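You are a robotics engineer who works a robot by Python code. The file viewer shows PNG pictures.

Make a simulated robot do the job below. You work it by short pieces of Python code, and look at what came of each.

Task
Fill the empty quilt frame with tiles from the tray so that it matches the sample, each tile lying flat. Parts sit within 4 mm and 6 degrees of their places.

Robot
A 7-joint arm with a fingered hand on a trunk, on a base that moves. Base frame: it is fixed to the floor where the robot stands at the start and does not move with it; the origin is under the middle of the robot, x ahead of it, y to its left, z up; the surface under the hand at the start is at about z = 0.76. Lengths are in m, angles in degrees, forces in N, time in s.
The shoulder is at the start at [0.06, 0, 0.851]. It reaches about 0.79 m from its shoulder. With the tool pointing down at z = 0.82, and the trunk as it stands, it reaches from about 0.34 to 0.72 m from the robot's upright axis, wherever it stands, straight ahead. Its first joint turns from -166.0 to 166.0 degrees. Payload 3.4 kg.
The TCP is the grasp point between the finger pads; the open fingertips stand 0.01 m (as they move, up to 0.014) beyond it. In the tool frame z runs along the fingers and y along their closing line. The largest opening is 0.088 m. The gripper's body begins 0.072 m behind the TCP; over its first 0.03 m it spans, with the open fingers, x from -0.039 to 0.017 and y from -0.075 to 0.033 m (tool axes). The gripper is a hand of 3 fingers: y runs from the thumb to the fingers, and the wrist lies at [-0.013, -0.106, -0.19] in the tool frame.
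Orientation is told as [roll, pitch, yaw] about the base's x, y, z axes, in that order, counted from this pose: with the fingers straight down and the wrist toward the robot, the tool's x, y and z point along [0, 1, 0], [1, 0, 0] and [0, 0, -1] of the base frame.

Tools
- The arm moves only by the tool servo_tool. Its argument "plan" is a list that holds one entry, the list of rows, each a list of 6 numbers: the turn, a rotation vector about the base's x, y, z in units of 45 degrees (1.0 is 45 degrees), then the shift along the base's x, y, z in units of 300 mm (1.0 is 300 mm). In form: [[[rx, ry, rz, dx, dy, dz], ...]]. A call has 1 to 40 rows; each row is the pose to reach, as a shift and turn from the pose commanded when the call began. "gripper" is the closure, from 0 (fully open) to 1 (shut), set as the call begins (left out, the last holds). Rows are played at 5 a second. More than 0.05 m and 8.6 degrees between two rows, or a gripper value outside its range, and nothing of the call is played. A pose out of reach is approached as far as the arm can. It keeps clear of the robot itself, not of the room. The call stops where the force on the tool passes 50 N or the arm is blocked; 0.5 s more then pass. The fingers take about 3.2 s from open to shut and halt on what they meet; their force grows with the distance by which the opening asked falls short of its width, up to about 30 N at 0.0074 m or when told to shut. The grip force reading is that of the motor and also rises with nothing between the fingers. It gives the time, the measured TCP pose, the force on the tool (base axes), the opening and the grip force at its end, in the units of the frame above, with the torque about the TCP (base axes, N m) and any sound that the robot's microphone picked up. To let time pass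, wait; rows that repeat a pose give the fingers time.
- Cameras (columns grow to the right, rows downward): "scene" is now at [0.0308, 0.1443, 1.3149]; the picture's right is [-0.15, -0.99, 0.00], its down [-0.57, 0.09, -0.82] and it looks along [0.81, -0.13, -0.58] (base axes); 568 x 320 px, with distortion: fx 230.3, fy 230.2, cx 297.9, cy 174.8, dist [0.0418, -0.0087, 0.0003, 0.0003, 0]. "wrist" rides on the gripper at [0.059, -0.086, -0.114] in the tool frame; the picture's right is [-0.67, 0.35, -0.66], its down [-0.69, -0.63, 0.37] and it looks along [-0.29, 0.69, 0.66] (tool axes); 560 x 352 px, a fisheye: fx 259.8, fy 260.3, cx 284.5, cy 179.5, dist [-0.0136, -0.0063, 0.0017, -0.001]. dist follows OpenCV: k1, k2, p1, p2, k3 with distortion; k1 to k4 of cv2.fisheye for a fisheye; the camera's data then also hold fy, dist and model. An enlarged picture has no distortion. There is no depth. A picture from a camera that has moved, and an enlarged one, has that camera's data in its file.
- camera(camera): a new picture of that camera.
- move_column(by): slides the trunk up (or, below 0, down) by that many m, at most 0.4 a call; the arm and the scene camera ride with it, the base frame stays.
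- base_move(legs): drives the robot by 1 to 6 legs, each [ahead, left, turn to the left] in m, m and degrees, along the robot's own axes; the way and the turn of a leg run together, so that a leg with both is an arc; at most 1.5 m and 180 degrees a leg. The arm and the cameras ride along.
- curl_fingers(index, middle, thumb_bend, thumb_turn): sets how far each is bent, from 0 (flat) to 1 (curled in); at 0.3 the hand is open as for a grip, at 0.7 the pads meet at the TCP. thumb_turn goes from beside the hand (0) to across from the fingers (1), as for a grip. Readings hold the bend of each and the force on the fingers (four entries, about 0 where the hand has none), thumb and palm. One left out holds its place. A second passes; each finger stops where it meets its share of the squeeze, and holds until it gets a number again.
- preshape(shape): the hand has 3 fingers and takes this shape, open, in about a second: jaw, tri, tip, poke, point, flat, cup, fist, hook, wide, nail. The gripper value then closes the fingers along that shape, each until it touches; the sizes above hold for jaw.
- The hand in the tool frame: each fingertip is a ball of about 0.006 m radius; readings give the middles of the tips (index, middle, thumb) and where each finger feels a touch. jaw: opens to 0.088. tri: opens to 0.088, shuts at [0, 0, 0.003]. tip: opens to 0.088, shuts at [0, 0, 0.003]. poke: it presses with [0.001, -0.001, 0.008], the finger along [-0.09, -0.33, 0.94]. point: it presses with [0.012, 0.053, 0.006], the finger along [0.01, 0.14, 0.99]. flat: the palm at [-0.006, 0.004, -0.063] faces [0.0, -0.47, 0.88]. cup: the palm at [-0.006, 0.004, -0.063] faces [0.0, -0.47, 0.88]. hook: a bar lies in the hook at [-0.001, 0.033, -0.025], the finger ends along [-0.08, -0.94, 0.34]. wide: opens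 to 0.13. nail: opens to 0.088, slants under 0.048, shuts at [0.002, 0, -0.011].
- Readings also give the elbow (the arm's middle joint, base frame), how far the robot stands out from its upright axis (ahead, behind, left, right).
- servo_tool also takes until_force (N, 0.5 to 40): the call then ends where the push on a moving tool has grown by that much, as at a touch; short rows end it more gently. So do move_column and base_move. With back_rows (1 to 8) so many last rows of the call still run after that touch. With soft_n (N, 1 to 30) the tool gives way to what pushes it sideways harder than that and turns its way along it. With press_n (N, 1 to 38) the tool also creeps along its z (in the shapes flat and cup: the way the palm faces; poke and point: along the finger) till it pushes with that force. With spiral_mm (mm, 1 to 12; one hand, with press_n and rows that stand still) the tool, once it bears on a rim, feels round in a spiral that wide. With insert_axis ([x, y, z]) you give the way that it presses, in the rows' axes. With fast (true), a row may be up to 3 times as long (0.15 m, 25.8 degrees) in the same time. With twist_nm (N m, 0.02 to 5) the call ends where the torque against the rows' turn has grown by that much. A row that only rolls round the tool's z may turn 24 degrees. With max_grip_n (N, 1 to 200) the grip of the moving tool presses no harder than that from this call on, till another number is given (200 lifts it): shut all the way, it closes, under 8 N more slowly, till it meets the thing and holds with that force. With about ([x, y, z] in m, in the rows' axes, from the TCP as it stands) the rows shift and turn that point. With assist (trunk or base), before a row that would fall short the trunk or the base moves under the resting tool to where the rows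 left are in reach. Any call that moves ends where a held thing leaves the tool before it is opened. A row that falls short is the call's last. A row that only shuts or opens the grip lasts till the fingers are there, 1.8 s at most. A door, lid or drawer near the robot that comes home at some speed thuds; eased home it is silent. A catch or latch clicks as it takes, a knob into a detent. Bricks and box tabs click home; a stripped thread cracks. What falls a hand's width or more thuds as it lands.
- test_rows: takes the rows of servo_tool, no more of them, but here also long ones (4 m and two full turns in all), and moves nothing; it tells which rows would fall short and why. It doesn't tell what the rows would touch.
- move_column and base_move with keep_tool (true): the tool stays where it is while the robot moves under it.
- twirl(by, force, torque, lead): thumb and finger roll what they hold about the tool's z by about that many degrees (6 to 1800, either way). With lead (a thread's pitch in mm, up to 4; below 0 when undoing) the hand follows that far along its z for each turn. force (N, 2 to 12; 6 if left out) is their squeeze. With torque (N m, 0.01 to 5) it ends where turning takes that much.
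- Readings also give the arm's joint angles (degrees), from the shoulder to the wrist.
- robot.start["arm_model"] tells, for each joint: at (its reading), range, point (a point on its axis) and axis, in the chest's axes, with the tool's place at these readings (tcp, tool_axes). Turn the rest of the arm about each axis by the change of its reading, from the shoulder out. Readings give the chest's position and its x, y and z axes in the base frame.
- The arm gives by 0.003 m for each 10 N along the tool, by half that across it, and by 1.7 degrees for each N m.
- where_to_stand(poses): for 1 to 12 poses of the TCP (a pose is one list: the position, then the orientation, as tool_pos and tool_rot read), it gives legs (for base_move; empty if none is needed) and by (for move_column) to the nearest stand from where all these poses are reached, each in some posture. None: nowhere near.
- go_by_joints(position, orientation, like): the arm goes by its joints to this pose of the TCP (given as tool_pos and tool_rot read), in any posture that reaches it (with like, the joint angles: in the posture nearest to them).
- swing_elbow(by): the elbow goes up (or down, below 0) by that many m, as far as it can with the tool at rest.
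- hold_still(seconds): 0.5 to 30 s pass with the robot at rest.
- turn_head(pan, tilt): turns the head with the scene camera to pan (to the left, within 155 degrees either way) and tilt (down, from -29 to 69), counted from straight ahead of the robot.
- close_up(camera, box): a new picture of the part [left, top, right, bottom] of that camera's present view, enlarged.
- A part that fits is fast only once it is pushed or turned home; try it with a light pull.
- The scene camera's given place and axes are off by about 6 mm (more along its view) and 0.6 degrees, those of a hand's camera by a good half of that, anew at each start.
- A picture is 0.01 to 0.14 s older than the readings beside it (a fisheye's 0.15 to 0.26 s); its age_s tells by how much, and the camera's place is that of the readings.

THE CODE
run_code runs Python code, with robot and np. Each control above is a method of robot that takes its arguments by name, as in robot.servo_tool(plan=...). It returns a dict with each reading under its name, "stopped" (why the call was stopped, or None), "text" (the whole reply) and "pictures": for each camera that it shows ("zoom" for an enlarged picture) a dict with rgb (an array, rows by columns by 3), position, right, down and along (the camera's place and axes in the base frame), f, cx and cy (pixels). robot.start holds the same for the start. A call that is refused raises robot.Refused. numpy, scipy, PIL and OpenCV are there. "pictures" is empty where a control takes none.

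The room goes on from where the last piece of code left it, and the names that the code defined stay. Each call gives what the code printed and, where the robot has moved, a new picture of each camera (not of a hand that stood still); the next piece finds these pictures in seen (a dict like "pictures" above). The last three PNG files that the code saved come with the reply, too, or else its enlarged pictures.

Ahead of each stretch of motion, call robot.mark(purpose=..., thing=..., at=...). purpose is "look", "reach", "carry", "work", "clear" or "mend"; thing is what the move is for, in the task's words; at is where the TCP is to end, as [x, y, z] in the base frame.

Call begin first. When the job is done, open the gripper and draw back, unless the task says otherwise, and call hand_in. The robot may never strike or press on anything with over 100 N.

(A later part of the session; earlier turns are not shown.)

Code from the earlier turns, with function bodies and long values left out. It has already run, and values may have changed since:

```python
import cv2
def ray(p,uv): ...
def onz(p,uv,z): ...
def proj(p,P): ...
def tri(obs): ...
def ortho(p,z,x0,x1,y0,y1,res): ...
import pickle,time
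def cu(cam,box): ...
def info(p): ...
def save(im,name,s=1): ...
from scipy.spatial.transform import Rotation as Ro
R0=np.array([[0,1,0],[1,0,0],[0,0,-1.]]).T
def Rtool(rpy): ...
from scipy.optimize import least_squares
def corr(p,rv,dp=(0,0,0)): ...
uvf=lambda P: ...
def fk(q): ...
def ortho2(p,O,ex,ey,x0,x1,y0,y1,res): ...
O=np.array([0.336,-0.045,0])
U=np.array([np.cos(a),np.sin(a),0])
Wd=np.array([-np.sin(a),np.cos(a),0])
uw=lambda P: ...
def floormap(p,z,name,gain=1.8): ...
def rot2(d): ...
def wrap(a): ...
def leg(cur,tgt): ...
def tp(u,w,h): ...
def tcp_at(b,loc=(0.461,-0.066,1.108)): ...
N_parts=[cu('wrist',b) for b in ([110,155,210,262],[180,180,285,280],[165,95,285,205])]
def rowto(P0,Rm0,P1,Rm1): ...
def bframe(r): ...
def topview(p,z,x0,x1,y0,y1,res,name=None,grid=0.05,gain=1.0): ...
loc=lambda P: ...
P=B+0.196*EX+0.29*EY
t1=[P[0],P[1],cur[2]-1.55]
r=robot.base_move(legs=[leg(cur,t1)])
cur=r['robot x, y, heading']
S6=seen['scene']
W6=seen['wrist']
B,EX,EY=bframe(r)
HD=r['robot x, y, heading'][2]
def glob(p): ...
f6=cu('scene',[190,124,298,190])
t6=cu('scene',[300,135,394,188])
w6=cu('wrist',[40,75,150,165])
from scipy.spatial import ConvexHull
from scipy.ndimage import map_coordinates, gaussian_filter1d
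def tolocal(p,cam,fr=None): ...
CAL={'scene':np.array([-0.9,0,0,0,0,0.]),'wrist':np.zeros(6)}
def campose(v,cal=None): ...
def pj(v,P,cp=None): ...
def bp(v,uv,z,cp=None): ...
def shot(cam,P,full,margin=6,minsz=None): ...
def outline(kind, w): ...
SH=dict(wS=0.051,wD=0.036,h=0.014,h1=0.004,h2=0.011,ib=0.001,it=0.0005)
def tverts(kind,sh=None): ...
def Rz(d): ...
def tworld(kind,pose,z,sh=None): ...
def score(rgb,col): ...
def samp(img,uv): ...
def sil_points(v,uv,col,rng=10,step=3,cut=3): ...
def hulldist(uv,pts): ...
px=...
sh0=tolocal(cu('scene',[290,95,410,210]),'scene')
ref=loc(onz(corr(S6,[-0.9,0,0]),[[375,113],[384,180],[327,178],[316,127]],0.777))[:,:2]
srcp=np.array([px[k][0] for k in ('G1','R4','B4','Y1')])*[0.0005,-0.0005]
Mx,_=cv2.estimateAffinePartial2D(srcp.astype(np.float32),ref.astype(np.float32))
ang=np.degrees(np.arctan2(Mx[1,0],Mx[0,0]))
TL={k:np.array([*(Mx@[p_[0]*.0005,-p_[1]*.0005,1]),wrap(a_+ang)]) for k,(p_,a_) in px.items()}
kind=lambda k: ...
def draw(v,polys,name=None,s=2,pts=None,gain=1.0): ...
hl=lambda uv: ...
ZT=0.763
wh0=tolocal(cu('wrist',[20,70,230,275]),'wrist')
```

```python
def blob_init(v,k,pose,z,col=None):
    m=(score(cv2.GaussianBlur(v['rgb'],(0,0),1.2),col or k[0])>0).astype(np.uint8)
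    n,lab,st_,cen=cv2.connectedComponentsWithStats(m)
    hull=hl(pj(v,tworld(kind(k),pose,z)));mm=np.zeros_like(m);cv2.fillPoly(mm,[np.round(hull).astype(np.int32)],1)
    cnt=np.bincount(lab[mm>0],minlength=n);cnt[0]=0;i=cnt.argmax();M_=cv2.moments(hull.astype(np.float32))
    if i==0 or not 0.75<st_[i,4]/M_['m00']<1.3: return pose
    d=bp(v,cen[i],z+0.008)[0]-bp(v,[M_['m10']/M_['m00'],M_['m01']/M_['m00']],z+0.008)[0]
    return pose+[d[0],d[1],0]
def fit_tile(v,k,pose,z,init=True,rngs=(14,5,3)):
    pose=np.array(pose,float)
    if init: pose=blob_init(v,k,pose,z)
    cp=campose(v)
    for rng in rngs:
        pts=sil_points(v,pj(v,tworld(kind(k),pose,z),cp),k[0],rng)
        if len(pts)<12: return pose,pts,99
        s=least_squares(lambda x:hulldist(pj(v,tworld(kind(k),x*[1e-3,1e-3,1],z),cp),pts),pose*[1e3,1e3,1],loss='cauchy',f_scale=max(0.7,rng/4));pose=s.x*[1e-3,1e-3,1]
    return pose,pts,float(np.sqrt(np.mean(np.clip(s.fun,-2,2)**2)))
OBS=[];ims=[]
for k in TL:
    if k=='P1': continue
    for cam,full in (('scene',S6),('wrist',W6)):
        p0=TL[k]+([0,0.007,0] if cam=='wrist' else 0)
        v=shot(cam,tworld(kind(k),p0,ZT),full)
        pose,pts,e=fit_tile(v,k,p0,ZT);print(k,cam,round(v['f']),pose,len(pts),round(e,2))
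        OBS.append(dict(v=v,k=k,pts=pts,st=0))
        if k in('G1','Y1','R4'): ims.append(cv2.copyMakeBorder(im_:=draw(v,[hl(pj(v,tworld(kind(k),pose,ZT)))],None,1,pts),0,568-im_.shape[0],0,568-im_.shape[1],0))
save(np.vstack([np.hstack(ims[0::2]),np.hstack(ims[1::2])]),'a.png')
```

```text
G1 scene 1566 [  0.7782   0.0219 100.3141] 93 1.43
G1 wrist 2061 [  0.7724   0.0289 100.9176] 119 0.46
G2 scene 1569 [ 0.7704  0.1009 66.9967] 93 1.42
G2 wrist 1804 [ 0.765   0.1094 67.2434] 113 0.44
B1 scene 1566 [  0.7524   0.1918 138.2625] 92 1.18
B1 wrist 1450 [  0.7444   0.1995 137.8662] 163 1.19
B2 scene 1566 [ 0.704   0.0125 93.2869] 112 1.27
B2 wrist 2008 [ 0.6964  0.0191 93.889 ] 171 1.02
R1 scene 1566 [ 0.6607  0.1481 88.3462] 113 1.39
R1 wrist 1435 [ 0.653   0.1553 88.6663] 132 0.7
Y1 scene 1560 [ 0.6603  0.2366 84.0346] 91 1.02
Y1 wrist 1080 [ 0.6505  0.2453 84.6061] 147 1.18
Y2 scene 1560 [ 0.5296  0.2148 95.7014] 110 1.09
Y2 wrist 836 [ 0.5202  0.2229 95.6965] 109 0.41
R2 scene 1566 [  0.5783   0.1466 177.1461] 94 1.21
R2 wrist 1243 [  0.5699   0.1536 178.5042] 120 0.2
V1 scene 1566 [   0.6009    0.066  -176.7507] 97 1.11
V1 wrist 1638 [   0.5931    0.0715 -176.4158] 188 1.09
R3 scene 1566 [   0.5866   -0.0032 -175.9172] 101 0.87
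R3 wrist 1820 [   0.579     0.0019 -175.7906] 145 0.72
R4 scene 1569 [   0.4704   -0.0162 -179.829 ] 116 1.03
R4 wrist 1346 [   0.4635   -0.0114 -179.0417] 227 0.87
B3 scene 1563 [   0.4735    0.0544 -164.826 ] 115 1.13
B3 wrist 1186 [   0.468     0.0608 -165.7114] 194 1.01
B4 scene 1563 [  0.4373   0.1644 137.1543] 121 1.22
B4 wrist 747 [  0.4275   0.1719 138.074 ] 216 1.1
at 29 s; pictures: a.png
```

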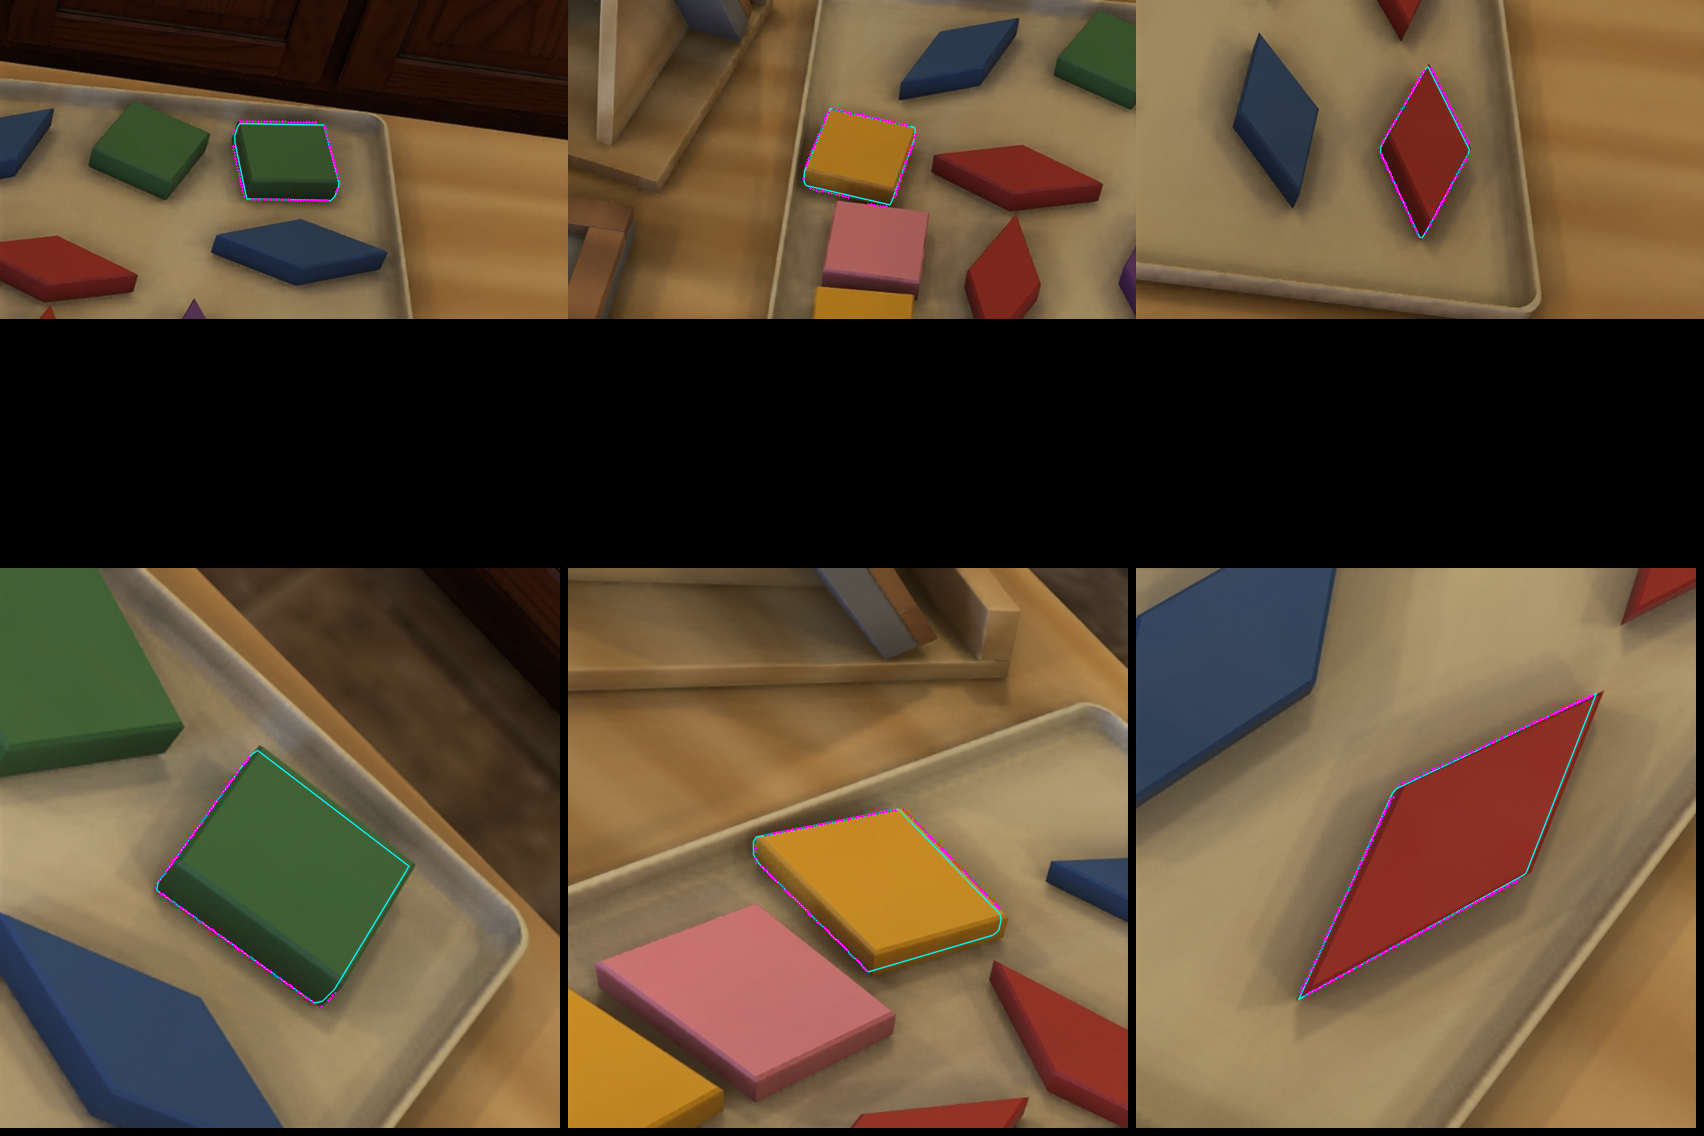

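```python
SH=dict(wS=0.052,wD=0.0367,h=0.014,h1=0.002,h2=0.011,ib=0.0002,it=0.001)
for o in OBS:
    p0=TL[o['k']]+([-0.006,0.006,0] if o['v']['cam']=='wrist' else 0)
    o['pose'],o['pts'],e=fit_tile(o['v'],o['k'],p0,ZT,rngs=(14,9))
# near-side views, in their own frame
NF=(O.copy(),-U,-Wd);NV=[tolocal(p_,'wrist',NF) for p_ in N_parts];NO=[]
for k,(p_,a_) in px.items():
    if k=='P1': continue
    p0=np.array([-1.05+p_[0]*.0005,0.5-p_[1]*.0005,a_])
    for v in NV:
        uv=pj(v,tworld(kind(k),p0,ZT))
        if uv.min()>8 and uv.max()<552:
            pose,pts,e=fit_tile(v,k,p0,ZT,rngs=(12,8));NO.append(dict(v=v,k=k,pts=pts,pose=pose,st=1));print(k,pose,len(pts),round(e,2));break
wp={o['k']:o['pose'] for o in OBS if o['v']['cam']=='wrist'}
def rigid2(A,Bq):
    ca,cb=A.mean(0),Bq.mean(0);Hh=(A-ca).T@(Bq-cb);th=np.degrees(np.arctan2(Hh[0,1]-Hh[1,0],Hh[0,0]+Hh[1,1]));return th,cb-rot2(th)@ca
th,tt=rigid2(np.array([o['pose'][:2] for o in NO]),np.array([wp[o['k']][:2] for o in NO]))
def moved(v,th,t): v=dict(v);v['C']=Rz(th)@v['C'];v['p']=Rz(th)@v['p']+[t[0],t[1],0];return v
for o in NO: o['v']=moved(o['v'],th,tt)
keys=[k for k in TL if k!='P1'];sk=['wS','wD','h','h2','ib','it']
def unpack(x):
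    cal={'scene':x[0:6],'wrist':x[6:12]};sh=dict(SH);sh.update({k:x[12+i]*1e-3 for i,k in enumerate(sk)})
    return cal,sh,x[18]*1e-3,x[19:22],{k:x[22+3*i:25+3*i]*[1e-3,1e-3,1] for i,k in enumerate(keys)}
def res(x):
    cal,sh,z,off,tl=unpack(x);out=[]
    for o in OBS+NO:
        v=moved(o['v'],off[2],off[:2]*1e-3) if o['st'] else o['v']
        out.append(hulldist(pj(v,tworld(kind(o['k']),tl[o['k']],z,sh),campose(v,cal)),o['pts']))
    out.append(x[:12]/np.array([.6]*3+[6,6,9]+[.35]*3+[3.5,3.5,5]));return np.concatenate(out)
x0=np.r_[CAL['scene'],CAL['wrist'],[SH[k]*1e3 for k in sk],ZT*1e3,0,0,0,np.concatenate([wp[k]*[1e3,1e3,1] for k in keys])]
t0=time.time();s=least_squares(res,x0,loss='soft_l1',f_scale=1.0,max_nfev=30);print(time.time()-t0,np.sqrt(np.mean(np.clip(s.fun,-2,2)**2)))
sd=np.sqrt(np.diag(np.linalg.pinv(s.jac.T@s.jac)));print(s.x[:22]);print(sd[:22]);XB=s.x;print(unpack(s.x)[4])
```

```text
G1 [-0.918   0.0868  9.9035] 183 0.85
G2 [ -0.8384   0.0935 -23.6544] 162 0.74
B1 [-0.7471  0.1115 48.3962] 159 0.6
B2 [-0.9265  0.1633  3.0305] 160 0.61
R1 [-0.7897  0.2041 -2.4255] 156 0.52
Y1 [-0.7009  0.2054 -6.4286] 141 0.59
Y2 [-0.7214  0.3361  3.921 ] 73 0.7
R2 [-0.7901  0.2863 87.2562] 101 0.28
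V1 [-0.8716  0.2653 93.3186] 114 0.61
R3 [-0.9416  0.2807 93.3192] 112 0.66
R4 [-0.9532  0.3972 89.266 ] 87 0.4
B3 [ -0.8818   0.3928 103.7923] 88 0.22
B4 [-0.7718  0.4273 48.0155] 82 0.55
5.303757429122925 0.34836232930939676
[ -0.9567   0.2386  -0.443   -3.9156   1.5034  -0.537    0.0297   0.2318  -0.1539   1.0251  -0.5957   2.5914  51.0005  35.9042  13.7103  13.3481
   0.2141   0.0145 770.0986  -2.4782  -7.4543   0.0543]
[ 0.0243  0.1879  0.2703  5.5315  4.0848  6.7145  0.2163  0.121   0.2165  3.4189  3.1985  5.8109  1.1117  0.7819  0.3037  1.0694  0.0247  0.0229
 11.9972 18.9189  7.9922  0.009 ]
{'G1': array([  0.771 ,   0.0255, 101.0471]), 'G2': array([ 0.7628,  0.1036, 67.3627]), 'B1': array([  0.7436,   0.1928, 139.5935]), 'B2': array([ 0.6959,  0.0159, 94.2012]), 'R1': array([ 0.6528,  0.1498, 88.806 ]), 'Y1': array([ 0.6498,  0.237 , 84.7039]), 'Y2': array([ 0.5221,  0.215 , 95.8401]), 'R2': array([  0.5722,   0.1481, 178.45  ]), 'V1': array([   0.5945,    0.0683, -175.5596]), 'R3': array([   0.5808,   -0.001 , -175.7818]), 'R4': array([   0.4662,   -0.0145, -179.6076]), 'B3': array([   0.4689,    0.0561, -165.0697]), 'B4': array([  0.4318,   0.1644, 138.4219])}
at 29 s; pictures: none, as the robot has not moved
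```

```python
CAL,SH,ZT,_,tl=unpack(XB);CAL={k:v.copy() for k,v in CAL.items()};TL.update(tl);TL['P1']=np.array([0.583,0.216,91.])
def edge_pts(v,a,b,rng=4,step=3,cut=5,thr=10,chk=None):
    L=np.linalg.norm(b-a)
    if L<2*cut+2 or L>5000: return np.zeros((0,2))
    t=(b-a)/L;n=np.array([t[1],-t[0]]);H_,W_=v['rgb'].shape[:2]
    base=a+np.arange(cut,L-cut,step)[:,None]*t;m=rng+5
    base=base[(base[:,0]>m)&(base[:,0]<W_-m)&(base[:,1]>m)&(base[:,1]<H_-m)]
    if not len(base): return np.zeros((0,2))
    ts=np.arange(-rng-4,rng+4.01,0.25)
    pr=samp(v['rgb'],base[:,None,None,:]+ts[None,:,None,None]*n+np.array([-1.5,-.5,.5,1.5])[None,None,:,None]*t).mean(2)
    g=np.linalg.norm(gaussian_filter1d(pr,3,axis=1,order=1),axis=2);out=[]
    for b0,p_,g_ in zip(base,pr,g):
        c=[i for i in range(16,len(ts)-16) if g_[i]>=g_[i-1] and g_[i]>g_[i+1]]
        c.sort(key=lambda i:-g_[i])
        for i in c[:3 if chk else 1]:
            ci=p_[i-12:i-7].mean(0);co=p_[i+8:i+13].mean(0)
            if np.linalg.norm(ci-co)<thr or (chk and not (chk(ci,co) or chk(co,ci))): continue
            d=ci-co;al=(p_-co)@d/(d@d)-0.5;j=np.where((al[i-6:i+6]>0)&(al[i-5:i+7]<=0))[0]
            if len(j)!=1: continue
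            j=j[0]+i-6;out.append(b0+(ts[j]+0.25*al[j]/(al[j]-al[j+1]))*n);break
    return np.array(out).reshape(-1,2)
def linedist(a,b,pts):
    t=(b-a)/np.linalg.norm(b-a);return (pts-a)@np.array([t[1],-t[0]])
FS=dict(A=0.110,a=0.090,ap=0.053,rim=0.007,tot=0.019,dt=0.0)
def fedges(fs=None):
    fs=fs or FS;A,a,ap=fs['A'],fs['a'],fs['ap'];b=a-ap;E={}
    for q_ in range(4):
        Rq=Rz(90*q_).T;z=-fs['dt']
        for nm,e in dict(out=[[A,-A,0],[A,A,0]],in1=[[a,-a,0],[a,-b,0]],in2=[[a,b,0],[a,a,0]],tb=[[a,-b,0],[a,b,0]],t1=[[a,-b,z],[ap,0,z]],t2=[[ap,0,z],[a,b,z]],
             f1=[[a,-b,-fs['rim']],[ap,0,-fs['rim']]],f2=[[ap,0,-fs['rim']],[a,b,-fs['rim']]],mid=[[A,-A,-fs['rim']],[A,A,-fs['rim']]],bot=[[A,-A,-fs['tot']],[A,A,-fs['tot']]]).items():
            E[(nm,q_)]=np.array(e,float)@Rq
    return E
def fw(P,fp): return np.asarray(P)@Rz(fp[2]).T+[fp[0],fp[1],fp[3]]
vf=tolocal(cu('scene',[198,126,288,189]),'scene')
vf6=tolocal(f6,'scene');ZF=ZT+0.016
c4=bp(vf6,np.array([[537,81],[1099,172],[921,659],[291,541]])/2.5-.3,ZF);d=c4[0]-c4[3]+c4[1]-c4[2]
FP=np.array([*c4.mean(0)[:2],np.degrees(np.arctan2(d[1],d[0])),ZF]);print(FP,[np.linalg.norm(c4[i]-c4[i-1]) for i in range(4)])
ap=bp(vf6,np.array([[777,213],[894,379],[653,493],[541,317]])/2.5-.3,ZF);print(np.linalg.norm(ap[0]-ap[2]),np.linalg.norm(ap[1]-ap[3]))
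FS['a']=np.mean([np.linalg.norm(c4[i]-c4[i-1]) for i in range(4)])/2;FS['A']=FS['a']+0.02;FS['ap']=np.linalg.norm(ap[0]-ap[2])/2
use=[(n_,q_) for n_ in('tb','t1','t2') for q_ in range(4)]+[('out',0),('out',1),('mid',2),('bot',2),('f1',0),('f2',1),('in1',2),('in2',2),('in1',3),('in2',3)]
fk=['A','a','ap','rim','tot']
for rng in (3,2):
    E=fedges();FO={e:edge_pts(vf,*pj(vf,fw(E[e],FP)),rng=rng,cut=8) for e in use}
    def rs(x):
        fs=dict(FS);fs.update({k:x[3+i]*1e-3 for i,k in enumerate(fk)});E=fedges(fs);fp=[x[0]*1e-3,x[1]*1e-3,x[2],ZF];cp=campose(vf)
        return np.concatenate([linedist(*pj(vf,fw(E[e],fp),cp),FO[e]) for e in use])
    s=least_squares(rs,np.r_[FP[:3]*[1e3,1e3,1],[FS[k]*1e3 for k in fk]],loss='cauchy',f_scale=0.6)
    FP[:3]=s.x[:3]*[1e-3,1e-3,1];FS.update({k:s.x[3+i]*1e-3 for i,k in enumerate(fk)});print(s.x,np.std(s.fun))
E=fedges();print({e:(len(FO[e]),round(float(np.median(linedist(*pj(vf,fw(E[e],FP)),FO[e]))),2)) for e in use if len(FO[e])})
draw(vf,[pj(vf,fw(E[e],FP)) for e in use],'a.png',3);
z=cu('wrist',[108,222,148,272]);save(z['rgb'],'b.png',2)
```

```text
[ 0.4687  0.4574 -0.2023  0.7861] [np.float64(0.17699543336894163), np.float64(0.17699347617570751), np.float64(0.17787149680648798), np.float64(0.17720742498206907)]
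0.10513687764465872 0.10532237182130821
[468.8672 457.3432   0.1596 108.4174  89.0218  52.3117   7.0934  21.0825] 0.4036914341445675
[468.8805 457.334    0.1584 108.4194  89.0241  52.3432   7.1182  21.1009] 0.16494402274778966
{('tb', 0): (28, -0.08), ('tb', 1): (25, 0.21), ('tb', 2): (32, 0.2), ('tb', 3): (25, 0.44), ('t1', 0): (19, -0.04), ('t1', 1): (14, -0.01), ('t1', 2): (23, 0.03), ('t1', 3): (17, -0.05), ('t2', 0): (14, 0.03), ('t2', 1): (21, -0.01), ('t2', 2): (17, -0.11), ('t2', 3): (20, 0.04), ('out', 0): (59, 0.04), ('out', 1): (84, -0.06), ('mid', 2): (106, 0.03), ('bot', 2): (101, -0.0), ('f1', 0): (19, 0.04), ('f2', 1): (21, 0.1), ('in1', 2): (21, -0.16), ('in2', 2): (22, -0.19), ('in1', 3): (18, -0.33), ('in2', 3): (15, -0.36)}
at 29 s; pictures: a.png, b.png
```

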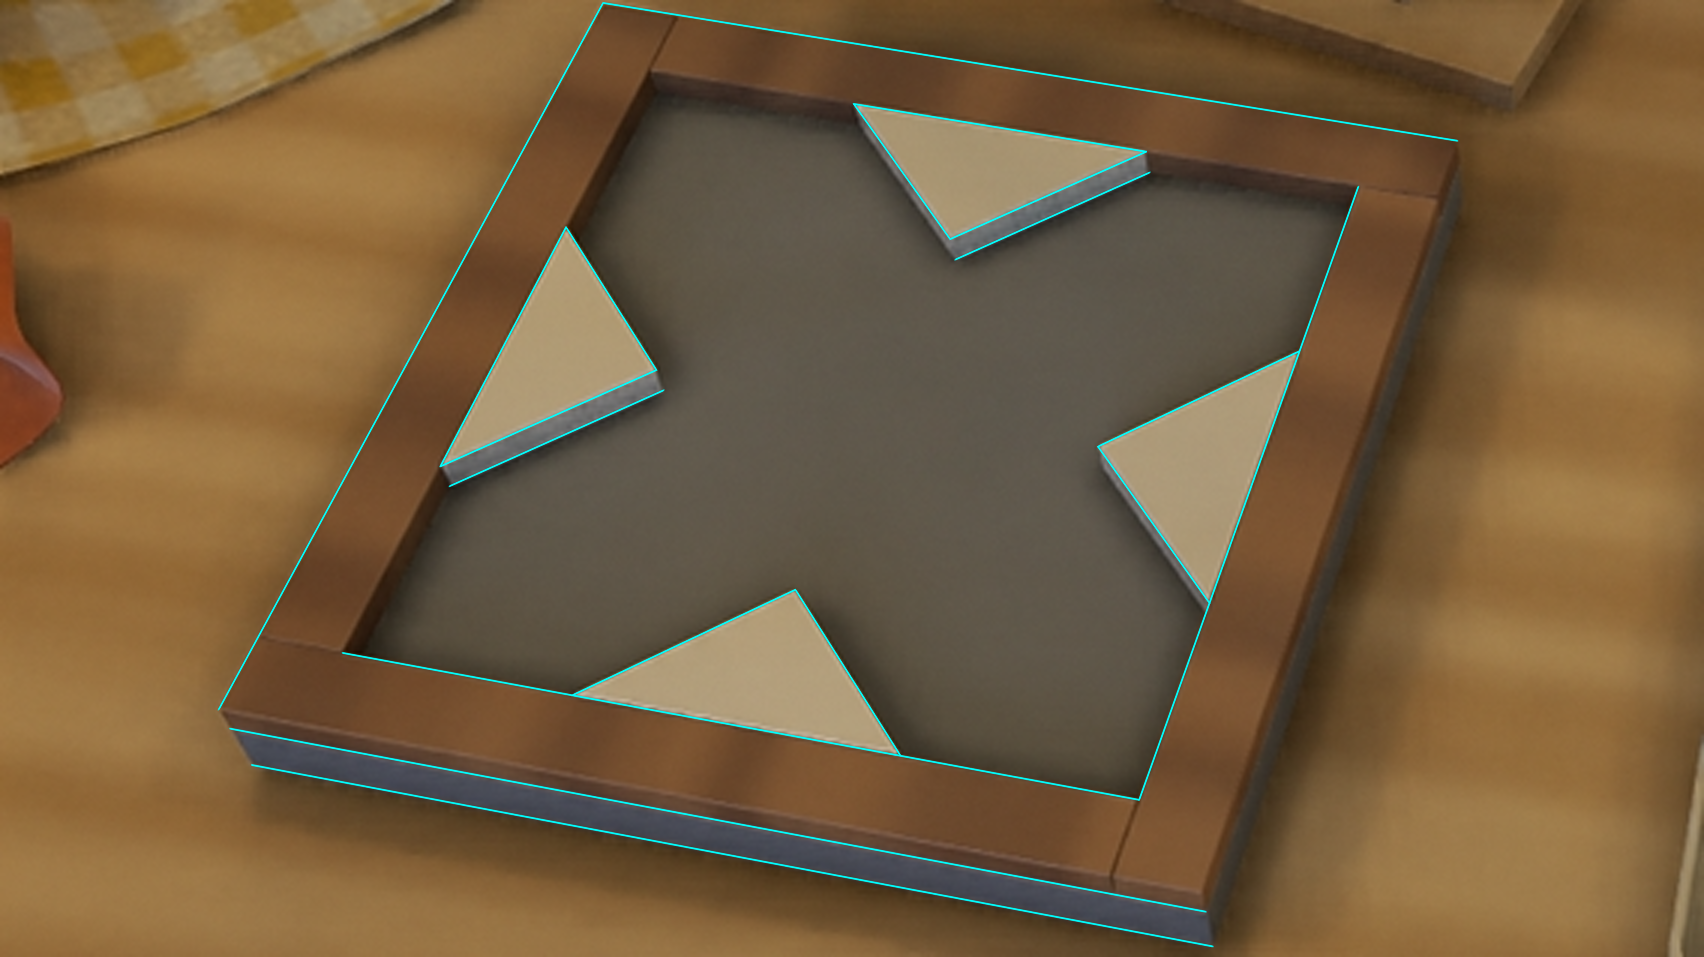

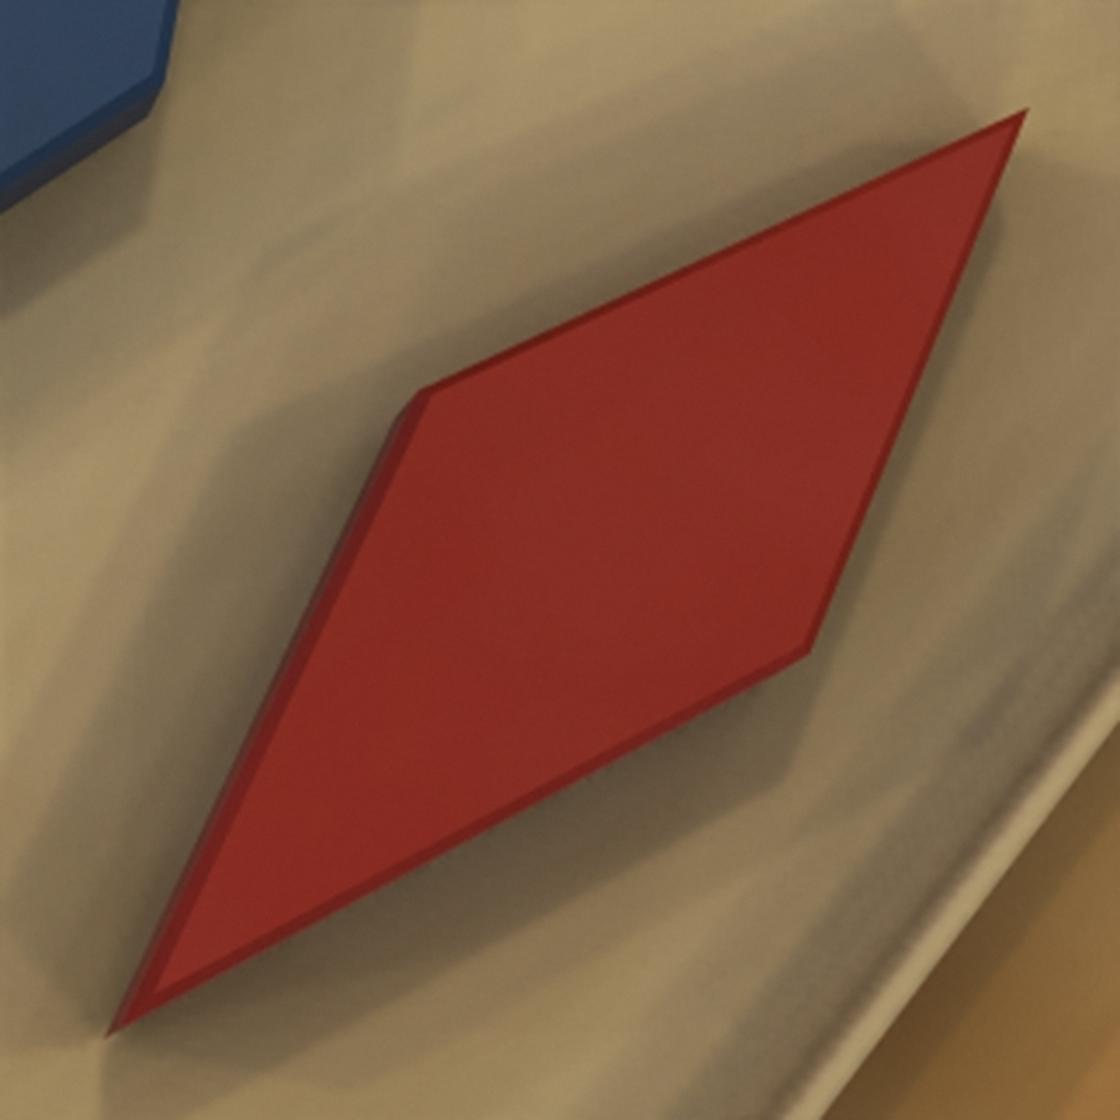

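```python
Wc=corr(W6,CAL['wrist'][:3],CAL['wrist'][3:]*1e-3);Sc=corr(S6,CAL['scene'][:3],CAL['scene'][3:]*1e-3)
ve=tolocal(cu('scene',[240,190,460,290]),'scene')
for z in (0.76,0.767):
    e=edge_pts(ve,*pj(ve,[[0.268,0.3,z],[0.268,-0.15,z]]),rng=10,step=30);print(z,bp(ve,e,z)[:,:2].round(3).tolist())
ve2=tolocal(cu('wrist',[15,280,110,352]),'wrist')
draw(ve2,[pj(ve2,[[x,0.2,0.76],[x,-0.15,0.76]]) for x in (0.25,0.27)]+[pj(ve2,[[0.245,0.2,0.17],[0.245,-0.2,0.17]])],'a.png',1.5)
draw(ve,[pj(ve,[[x,0.2,0.76],[x,-0.15,0.76]]) for x in (0.25,0.27)],'b.png',2)
def Rl(yaw,pitch=0,roll=0): return Rtool([roll,pitch,HD+yaw])
def test(P,yaw,pitch=0,dy=0,dx=0):
    t=robot.test_rows(plan=[[rowto(r['tool_pos'],Rtool(r['tool_rot']),glob([P[0]-dx,P[1]-dy,P[2]]),Rl(yaw,pitch))]]);return t['text'].split('\n')[0][:170]
s_=0.0525;rc=s_*np.cos(np.pi/8)
for k,yaw in [('B2',-18),('R1',-24),('R2',66),('R3',72),('R4',68),('B3',82),('B4',26),('B4',71),('Y2',96),('Y1',-5)]:
    print(k,yaw,test([TL[k][0]+0.003,TL[k][1],0.78],yaw,dy=0.14))
for k,yaw in [(0,90),(1,-45),(1,0),(2,0),(3,45),(4,90),(5,-45),(6,0),(7,45)]:
    a_=np.radians(22.5+45*k);print(k,yaw,test([FP[0]+rc*np.cos(a_),FP[1]+rc*np.sin(a_),0.79],yaw,dy=0.14))
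for sx,sy in [(1,1),(-1,1),(-1,-1),(1,-1)]:
    for yaw in (0,90): print(sx,sy,yaw,test([FP[0]+.063*sx,FP[1]+.063*sy,0.8],yaw,dy=0.14))
```

```text
0.76 [[0.256, 0.293], [0.257, 0.259], [0.257, 0.226], [0.257, 0.193], [0.257, 0.16], [0.257, 0.127], [0.257, 0.095], [0.257, 0.063], [0.257, 0.032], [0.268, -0.001], [0.268, -0.032], [0.268, -0.063], [0.268, -0.093], [0.259, -0.121]]
0.767 [[0.263, 0.294], [0.264, 0.26], [0.264, 0.227], [0.264, 0.193], [0.264, 0.161], [0.264, 0.128], [0.265, 0.096], [0.265, 0.064], [0.265, 0.033], [0.265, 0.002], [0.265, -0.029], [0.265, -0.059], [0.265, -0.089], [0.265, -0.119]]
B2 -18 every row is in reach
R1 -24 every row is in reach
R2 66 every row is in reach
R3 72 every row is in reach
R4 68 every row is in reach
B3 82 every row is in reach
B4 26 every row is in reach
B4 71 every row is in reach
Y2 96 every row is in reach
Y1 -5 every row is in reach
0 90 every row is in reach
1 -45 every row is in reach
1 0 every row is in reach
2 0 every row is in reach
3 45 every row is in reach
4 90 every row is in reach
5 -45 every row is in reach
6 0 every row is in reach
7 45 every row is in reach
1 1 0 every row is in reach
1 1 90 every row is in reach
-1 1 0 every row is in reach
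-1 1 90 every row is in reach
-1 -1 0 every row is in reach
-1 -1 90 every row is in reach
1 -1 0 every row is in reach
1 -1 90 every row is in reach
at 29 s; pictures: scene, wrist, a.png, b.png
```

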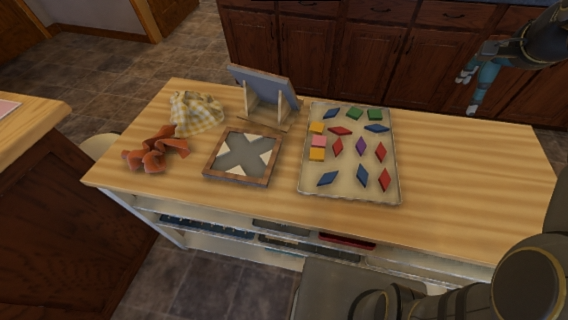

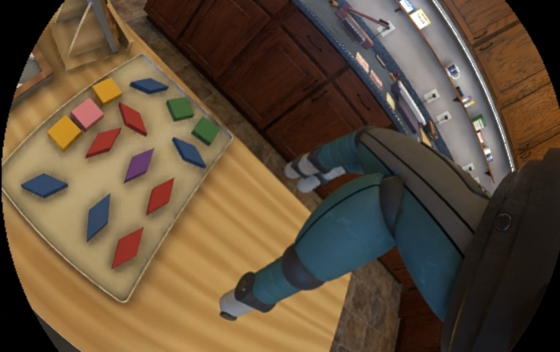

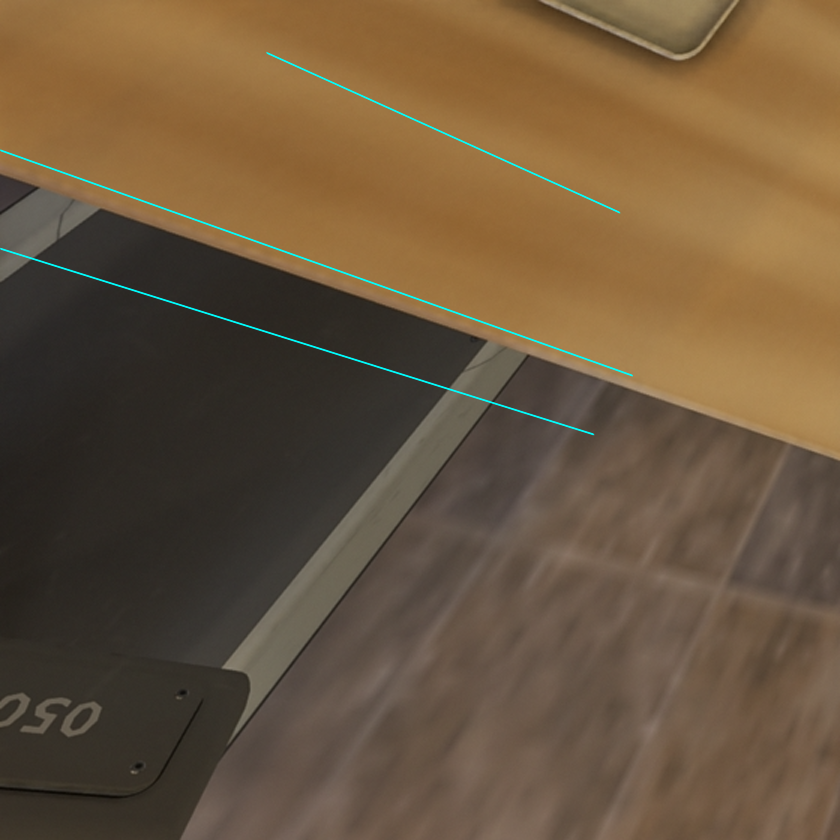

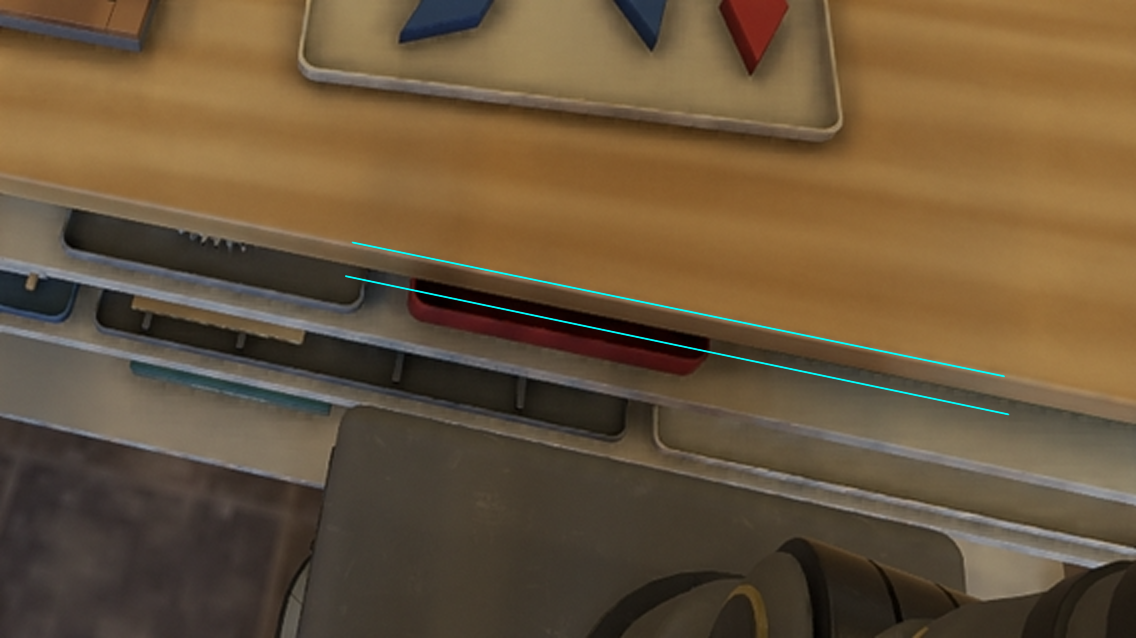

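```python
robot.mark(purpose="reach",thing="quilt frame and tray",at=[float(x) for x in np.array(r['tool_pos'])+0.14*EY])
r=robot.base_move(legs=[[-0.001,0.14,0]]);print(r['text'])
OLD=(B.copy(),EX.copy(),EY.copy(),HD)
```

```text
time: 30.3
tool_pos: [1.2394, 0.2483, 1.1086]
tool_rot: [-0.2, 0.0, 132.3]
ft_force: [0.7, -0.5, 0.1]
ft_torque: [-0.04, -0.05, -0.04]
gripper_width: 0.0876
grasp_force: 0.1
shape: jaw
bend: [0.3, 0.3, 0.3, 0.97]
finger forces: [0.0, 0.0, 0.0, 0.0, 0.0, 0.0]
fingertips: [[0.0053, 0.0493, 0.0026], [-0.0095, 0.0498, 0.0028], [0.0005, -0.0498, 0.0006]]
joint angles: [7.6, -7.4, -6.0, 90.7, 8.6, 60.8, -15.6]
elbow: [1.4641, -0.0891, 1.2263]
trunk travel left (down, up): [-0.439, 0.151]
robot x, y, heading: [1.5061, -0.1281, 132.4]
stands out: [0.525, 0.274, 0.271, 0.281]
chest position: [1.5033, -0.1345, 0.9643]
chest axes: [[-0.673, 0.7397, 0.0005], [-0.7397, -0.673, -0.0006], [-0.0001, -0.0008, 1.0]]
head pan, tilt: [12.0, 54.9]
at 30 s; pictures: scene, wrist
```

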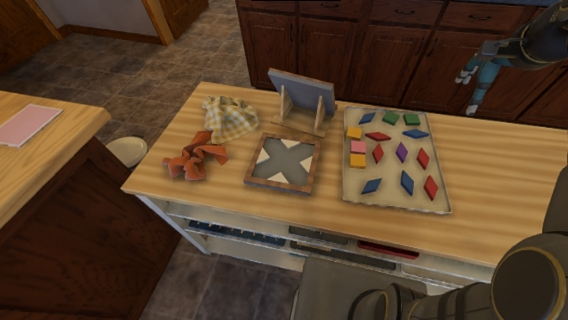

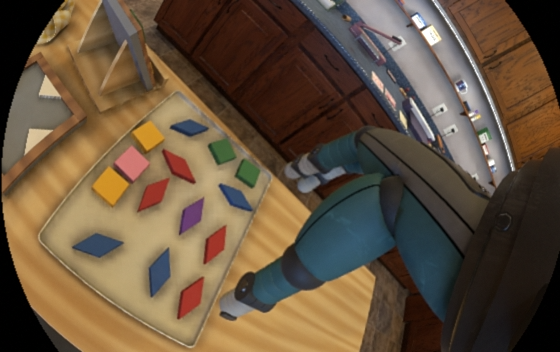

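```python
S7=seen['scene'];W7=seen['wrist']
B=OLD[0]+0.14*EY
for k in TL: TL[k]=TL[k]-[0,0.14,0]
FP[1]-=0.14
SH=dict(wS=0.051,wD=0.0359,h=0.015,h1=0.0015,h2=0.0135,ib=0.0005,it=0.0013)
ALL=[dict(o,v=moved(o['v'],0,[0,-0.14]),st=1,g='s6' if o['v']['cam']=='scene' else 'w6') for o in OBS]+[dict(o,v=moved(o['v'],XB[21],XB[19:21]*1e-3+[0,-0.14]),st=2,g='wn') for o in NO]
for k in keys:
    for cam,full in (('scene',S7),('wrist',W7)):
        v=shot(cam,tworld(kind(k),TL[k],ZT),full);pose,pts,e=fit_tile(v,k,TL[k],ZT,rngs=(12,7));print(k,cam,(pose-TL[k])*[1e3,1e3,1],len(pts),round(e,2))
        ALL.append(dict(v=v,k=k,pts=pts,st=0,g=cam[0]+'7'))
VF7=shot('scene',fw([[.11,.11,0],[-.11,.11,-.02],[-.11,-.11,-.02],[.11,-.11,0]],FP),S7,2)
WF7=tolocal(cu('wrist',[10,45,100,190]),'wrist')
TIPW=[tolocal(cu('wrist',b),'wrist') for b in ([272,150,332,205],[205,272,265,332])];TIPS=tolocal(cu('scene',[425,62,520,120]),'scene');R7=r
# motion helpers (poses in the local frame: position, rotation matrix of the tool)
ML=np.stack([EX,EY,[0,0,1.]])
def RT(yaw,pitch=0,roll=0): return Rtool([roll,pitch,yaw])
def meas(r): return ML@(np.array(r['tool_pos'])-B),ML@Rtool(r['tool_rot'])
def rpy(Rm): return Ro.from_matrix(Rm@R0.T).as_euler('xyz',degrees=True)
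CMD=meas(r);LOG=[]
def brief(r):
    P,Rm=meas(r)
    print('t',r['time'],'stop',r['stopped'],'P',(P*1e3).round(1),'rpy',rpy(Rm).round(2),'err',((P-CMD[0])*1e3).round(1),(rpy(Rm)-rpy(CMD[1])).round(2),'F',(ML@r['ft_force']).round(1),'w',r['gripper_width'],'gf',r['grasp_force'],r['finger forces'],'\n  tips',r['fingertips'],'q',r['joint angles'],'trunk',r['trunk travel left (down, up)'],{k:v for k,v in r.items() if k not in robot.start})
def play(poses,**kw):
    global CMD,r
    rows=[rowto(ML.T@CMD[0],ML.T@CMD[1],ML.T@P,ML.T@Rm) for P,Rm in poses]
    r=robot.servo_tool(plan=[rows],**kw);CMD=(np.array(poses[-1][0]),poses[-1][1]);LOG.append((CMD,{k:v for k,v in r.items() if k!='pictures'}));brief(r)
    if r['stopped']: CMD=meas(r)
    return r
def path(P1,R1,up=0.0,dn=0.0,top=None,vmax=0.04,wmax=7.5,start=None,nmin=2):
    P0,R0_=start or CMD;P1=np.array(P1,float);ez=np.array([0,0,1.])
    u=np.linspace(0,1,600)[:,None]
    if up or dn:   # quintic Bezier: leaves and arrives vertically
        cs=[P0,P0+ez*up*.6,P0+ez*up,P1+ez*dn,P1+ez*dn*.6,P1]
        if not up: cs[1]=P0+(cs[3]-P0)/3;cs[2]=P0+(cs[3]-P0)*2/3
        bn=[c*u**i*(1-u)**(5-i) for i,c in enumerate([1,5,10,10,5,1])]
        X=sum(b*c for b,c in zip(bn,cs));w=(bn[3]+bn[4]+bn[5]+(0 if up else bn[1]/3+bn[2]*2/3))[:,0]
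    else: X=P0+u*(P1-P0);w=u[:,0]
    rv=Ro.from_matrix(R1@R0_.T).as_rotvec(degrees=True)
    c=np.r_[0,np.cumsum(np.maximum(np.linalg.norm(np.diff(X,axis=0),axis=1)/vmax,np.diff(w)*np.linalg.norm(rv)/wmax))]+u[:,0]*1e-9
    n=nmin
    while True:
        i=np.arange(n);sp=np.minimum(1,np.minimum((i+1)/3,(n-i)/3.5))
        if sp.sum()>=c[-1]: break
        n+=1
    ss=np.cumsum(sp)/sp.sum()*c[-1]
    return [(np.array([np.interp(s,c,X[:,j]) for j in range(3)]),Ro.from_rotvec(rv*np.interp(s,c,w),degrees=True).as_matrix()@R0_) for s in ss]
def mark(purpose,thing,P): robot.mark(purpose=purpose,thing=thing,at=[float(x) for x in glob(P)])
P=np.array([TL['R4'][0],TL['R4'][1],0.835])
mark("reach","red diamond tile",P)
play(path(P,RT(68),dn=0.06),gripper=0.33)
```

```text
G1 scene [ 0.196   0.4857 -0.0536] 104 0.47
G1 wrist [-1.1926  3.3581  0.0152] 208 0.6
G2 scene [ 0.115   0.6989 -0.2797] 101 0.52
G2 wrist [-1.2438  3.2588 -0.0134] 230 0.69
B1 scene [-0.0222  0.7156  0.0231] 93 0.32
B1 wrist [-1.3763  2.9755 -0.0246] 247 0.66
B2 scene [0.1155 0.5043 0.1393] 121 0.5
B2 wrist [-1.1407  3.0857  0.1234] 253 0.6
R1 scene [0.1974 0.5567 0.0544] 120 0.47
R1 wrist [-1.2106  3.1044  0.0326] 294 0.3
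Y1 scene [ 0.154   0.5145 -0.2544] 103 0.63
Y1 wrist [-1.3155  2.8196 -0.0882] 255 0.25
Y2 scene [ 0.1494  0.8748 -0.0647] 122 0.4
Y2 wrist [-1.111   3.0577  0.0645] 289 0.63
R2 scene [ 0.3149  0.7953 -0.1159] 107 0.18
R2 wrist [-0.6882  3.1515  0.4364] 287 0.83
V1 scene [ 0.2332  0.4932 -0.2165] 108 0.29
V1 wrist [-1.0854  3.3817 -0.2025] 288 0.35
R3 scene [ 0.3955  0.5976 -0.0031] 112 0.37
R3 wrist [-1.0827  3.3536  0.0046] 295 0.36
R4 scene [ 0.2749  0.6071 -0.0995] 132 0.34
R4 wrist [-1.0076  3.4739 -0.1047] 311 0.46
B3 scene [ 0.0426  0.2767 -0.426 ] 110 0.54
B3 wrist [-1.1904  3.0084 -0.4274] 309 1.01
B4 scene [0.1967 0.7121 0.0046] 126 0.19
B4 wrist [-0.6542  3.2474 -0.0022] 277 0.1
t 33.4 stop None P [ 466.3 -154.3  834.6] rpy [ 0.1  0.1 67.9] err [ 0.2  0.2 -0.4] [ 0.1  0.1 -0.1] F [-0.3  0.1  0.3] w 0.0595 gf 0.0 [0.1, 0.0, 0.0, 0.0, 0.0, 0.1] 
  tips [[0.0051, 0.0353, 0.0023], [-0.008, 0.034, 0.0033], [-0.0006, -0.0362, 0.0031]] q [24.1, 35.8, -13.2, 86.6, 45.4, 74.9, -122.6] trunk [-0.439, 0.151] {"joints allow a turn about the tool's z of": [80.0, -90.0]}
at 33 s; pictures: scene, wrist, 154_zoom.png, 155_zoom.png, 156_zoom.png
```

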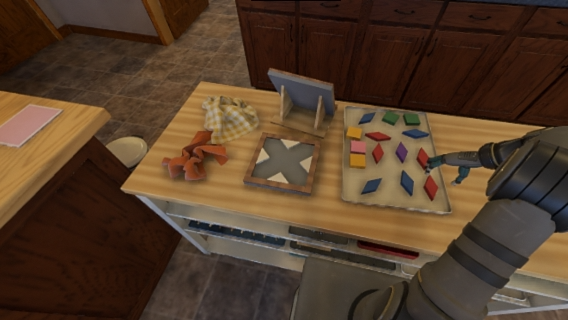

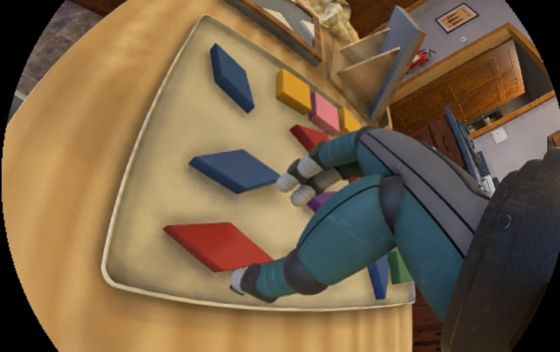

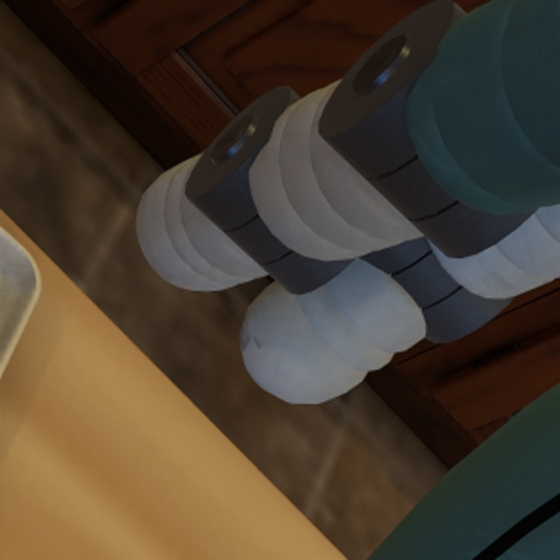

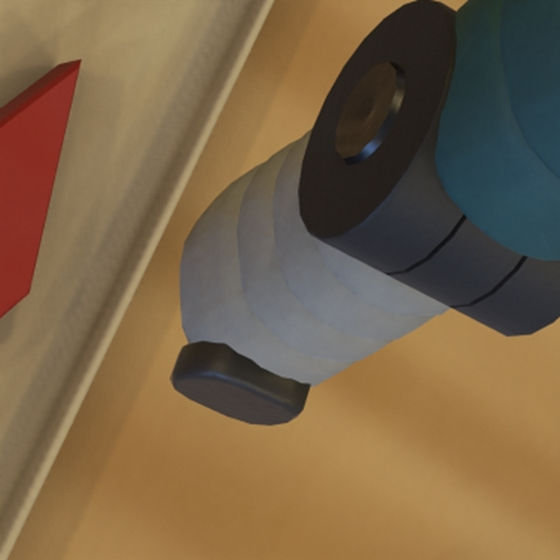

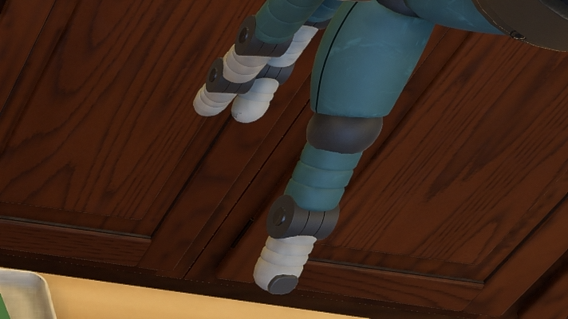

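```python
S8=seen['scene'];W8=seen['wrist'];R8=r;ims=[]
def tile_img(im): return cv2.copyMakeBorder(im,0,568-im.shape[0],0,568-im.shape[1],0)
def mosaic(ims,name,nc=3):
    ims=[tile_img(i) for i in ims]
    while len(ims)%nc: ims.append(ims[0]*0)
    save(np.vstack([np.hstack(ims[i:i+nc]) for i in range(0,len(ims),nc)]),name)
V8={}
for k in ['R4','B3','B4','Y2']:
    v=shot('wrist',tworld(kind(k),TL[k],ZT),W8,margin=14);V8[k]=v
    pose,pts,e=fit_tile(v,k,TL[k],ZT,rngs=(30,22));print(k,v['f'],(pose-TL[k])*[1e3,1e3,1],len(pts),round(e,2))
    ALL.append(dict(v=v,k=k,pts=pts,st=0,g='w8'));ims.append(draw(v,[hl(pj(v,tworld(kind(k),pose,ZT)))],None,1,pts))
def tipsw(r): P,Rm=meas(r);return P+np.array(r['fingertips'])@Rm.T
sph=np.array([[np.cos(a)*np.cos(b),np.sin(a)*np.cos(b),np.sin(b)] for a in np.linspace(0,6.28,40) for b in np.linspace(-1.57,1.57,21)])
TW8=shot('wrist',tipsw(r),W8,margin=20);TS8=shot('scene',tipsw(r),S8)
for v in (TW8,TS8): ims.append(draw(v,[hl(pj(v,t+0.006*sph)) for t in tipsw(r)],None,1,gain=1.5))
mosaic(ims,'a.png')
```

```text
R4 870.4 [-0.7663 -1.6725  0.2453] 304 0.67
B3 1092.9 [-0.404  -2.2215  0.5079] 261 0.87
B4 1136.3 [ 0.1973 -3.466  -0.273 ] 299 0.6
Y2 1663.6 [-0.3871 -3.5376 -0.0463] 293 0.87
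at 33 s; pictures: a.png
```

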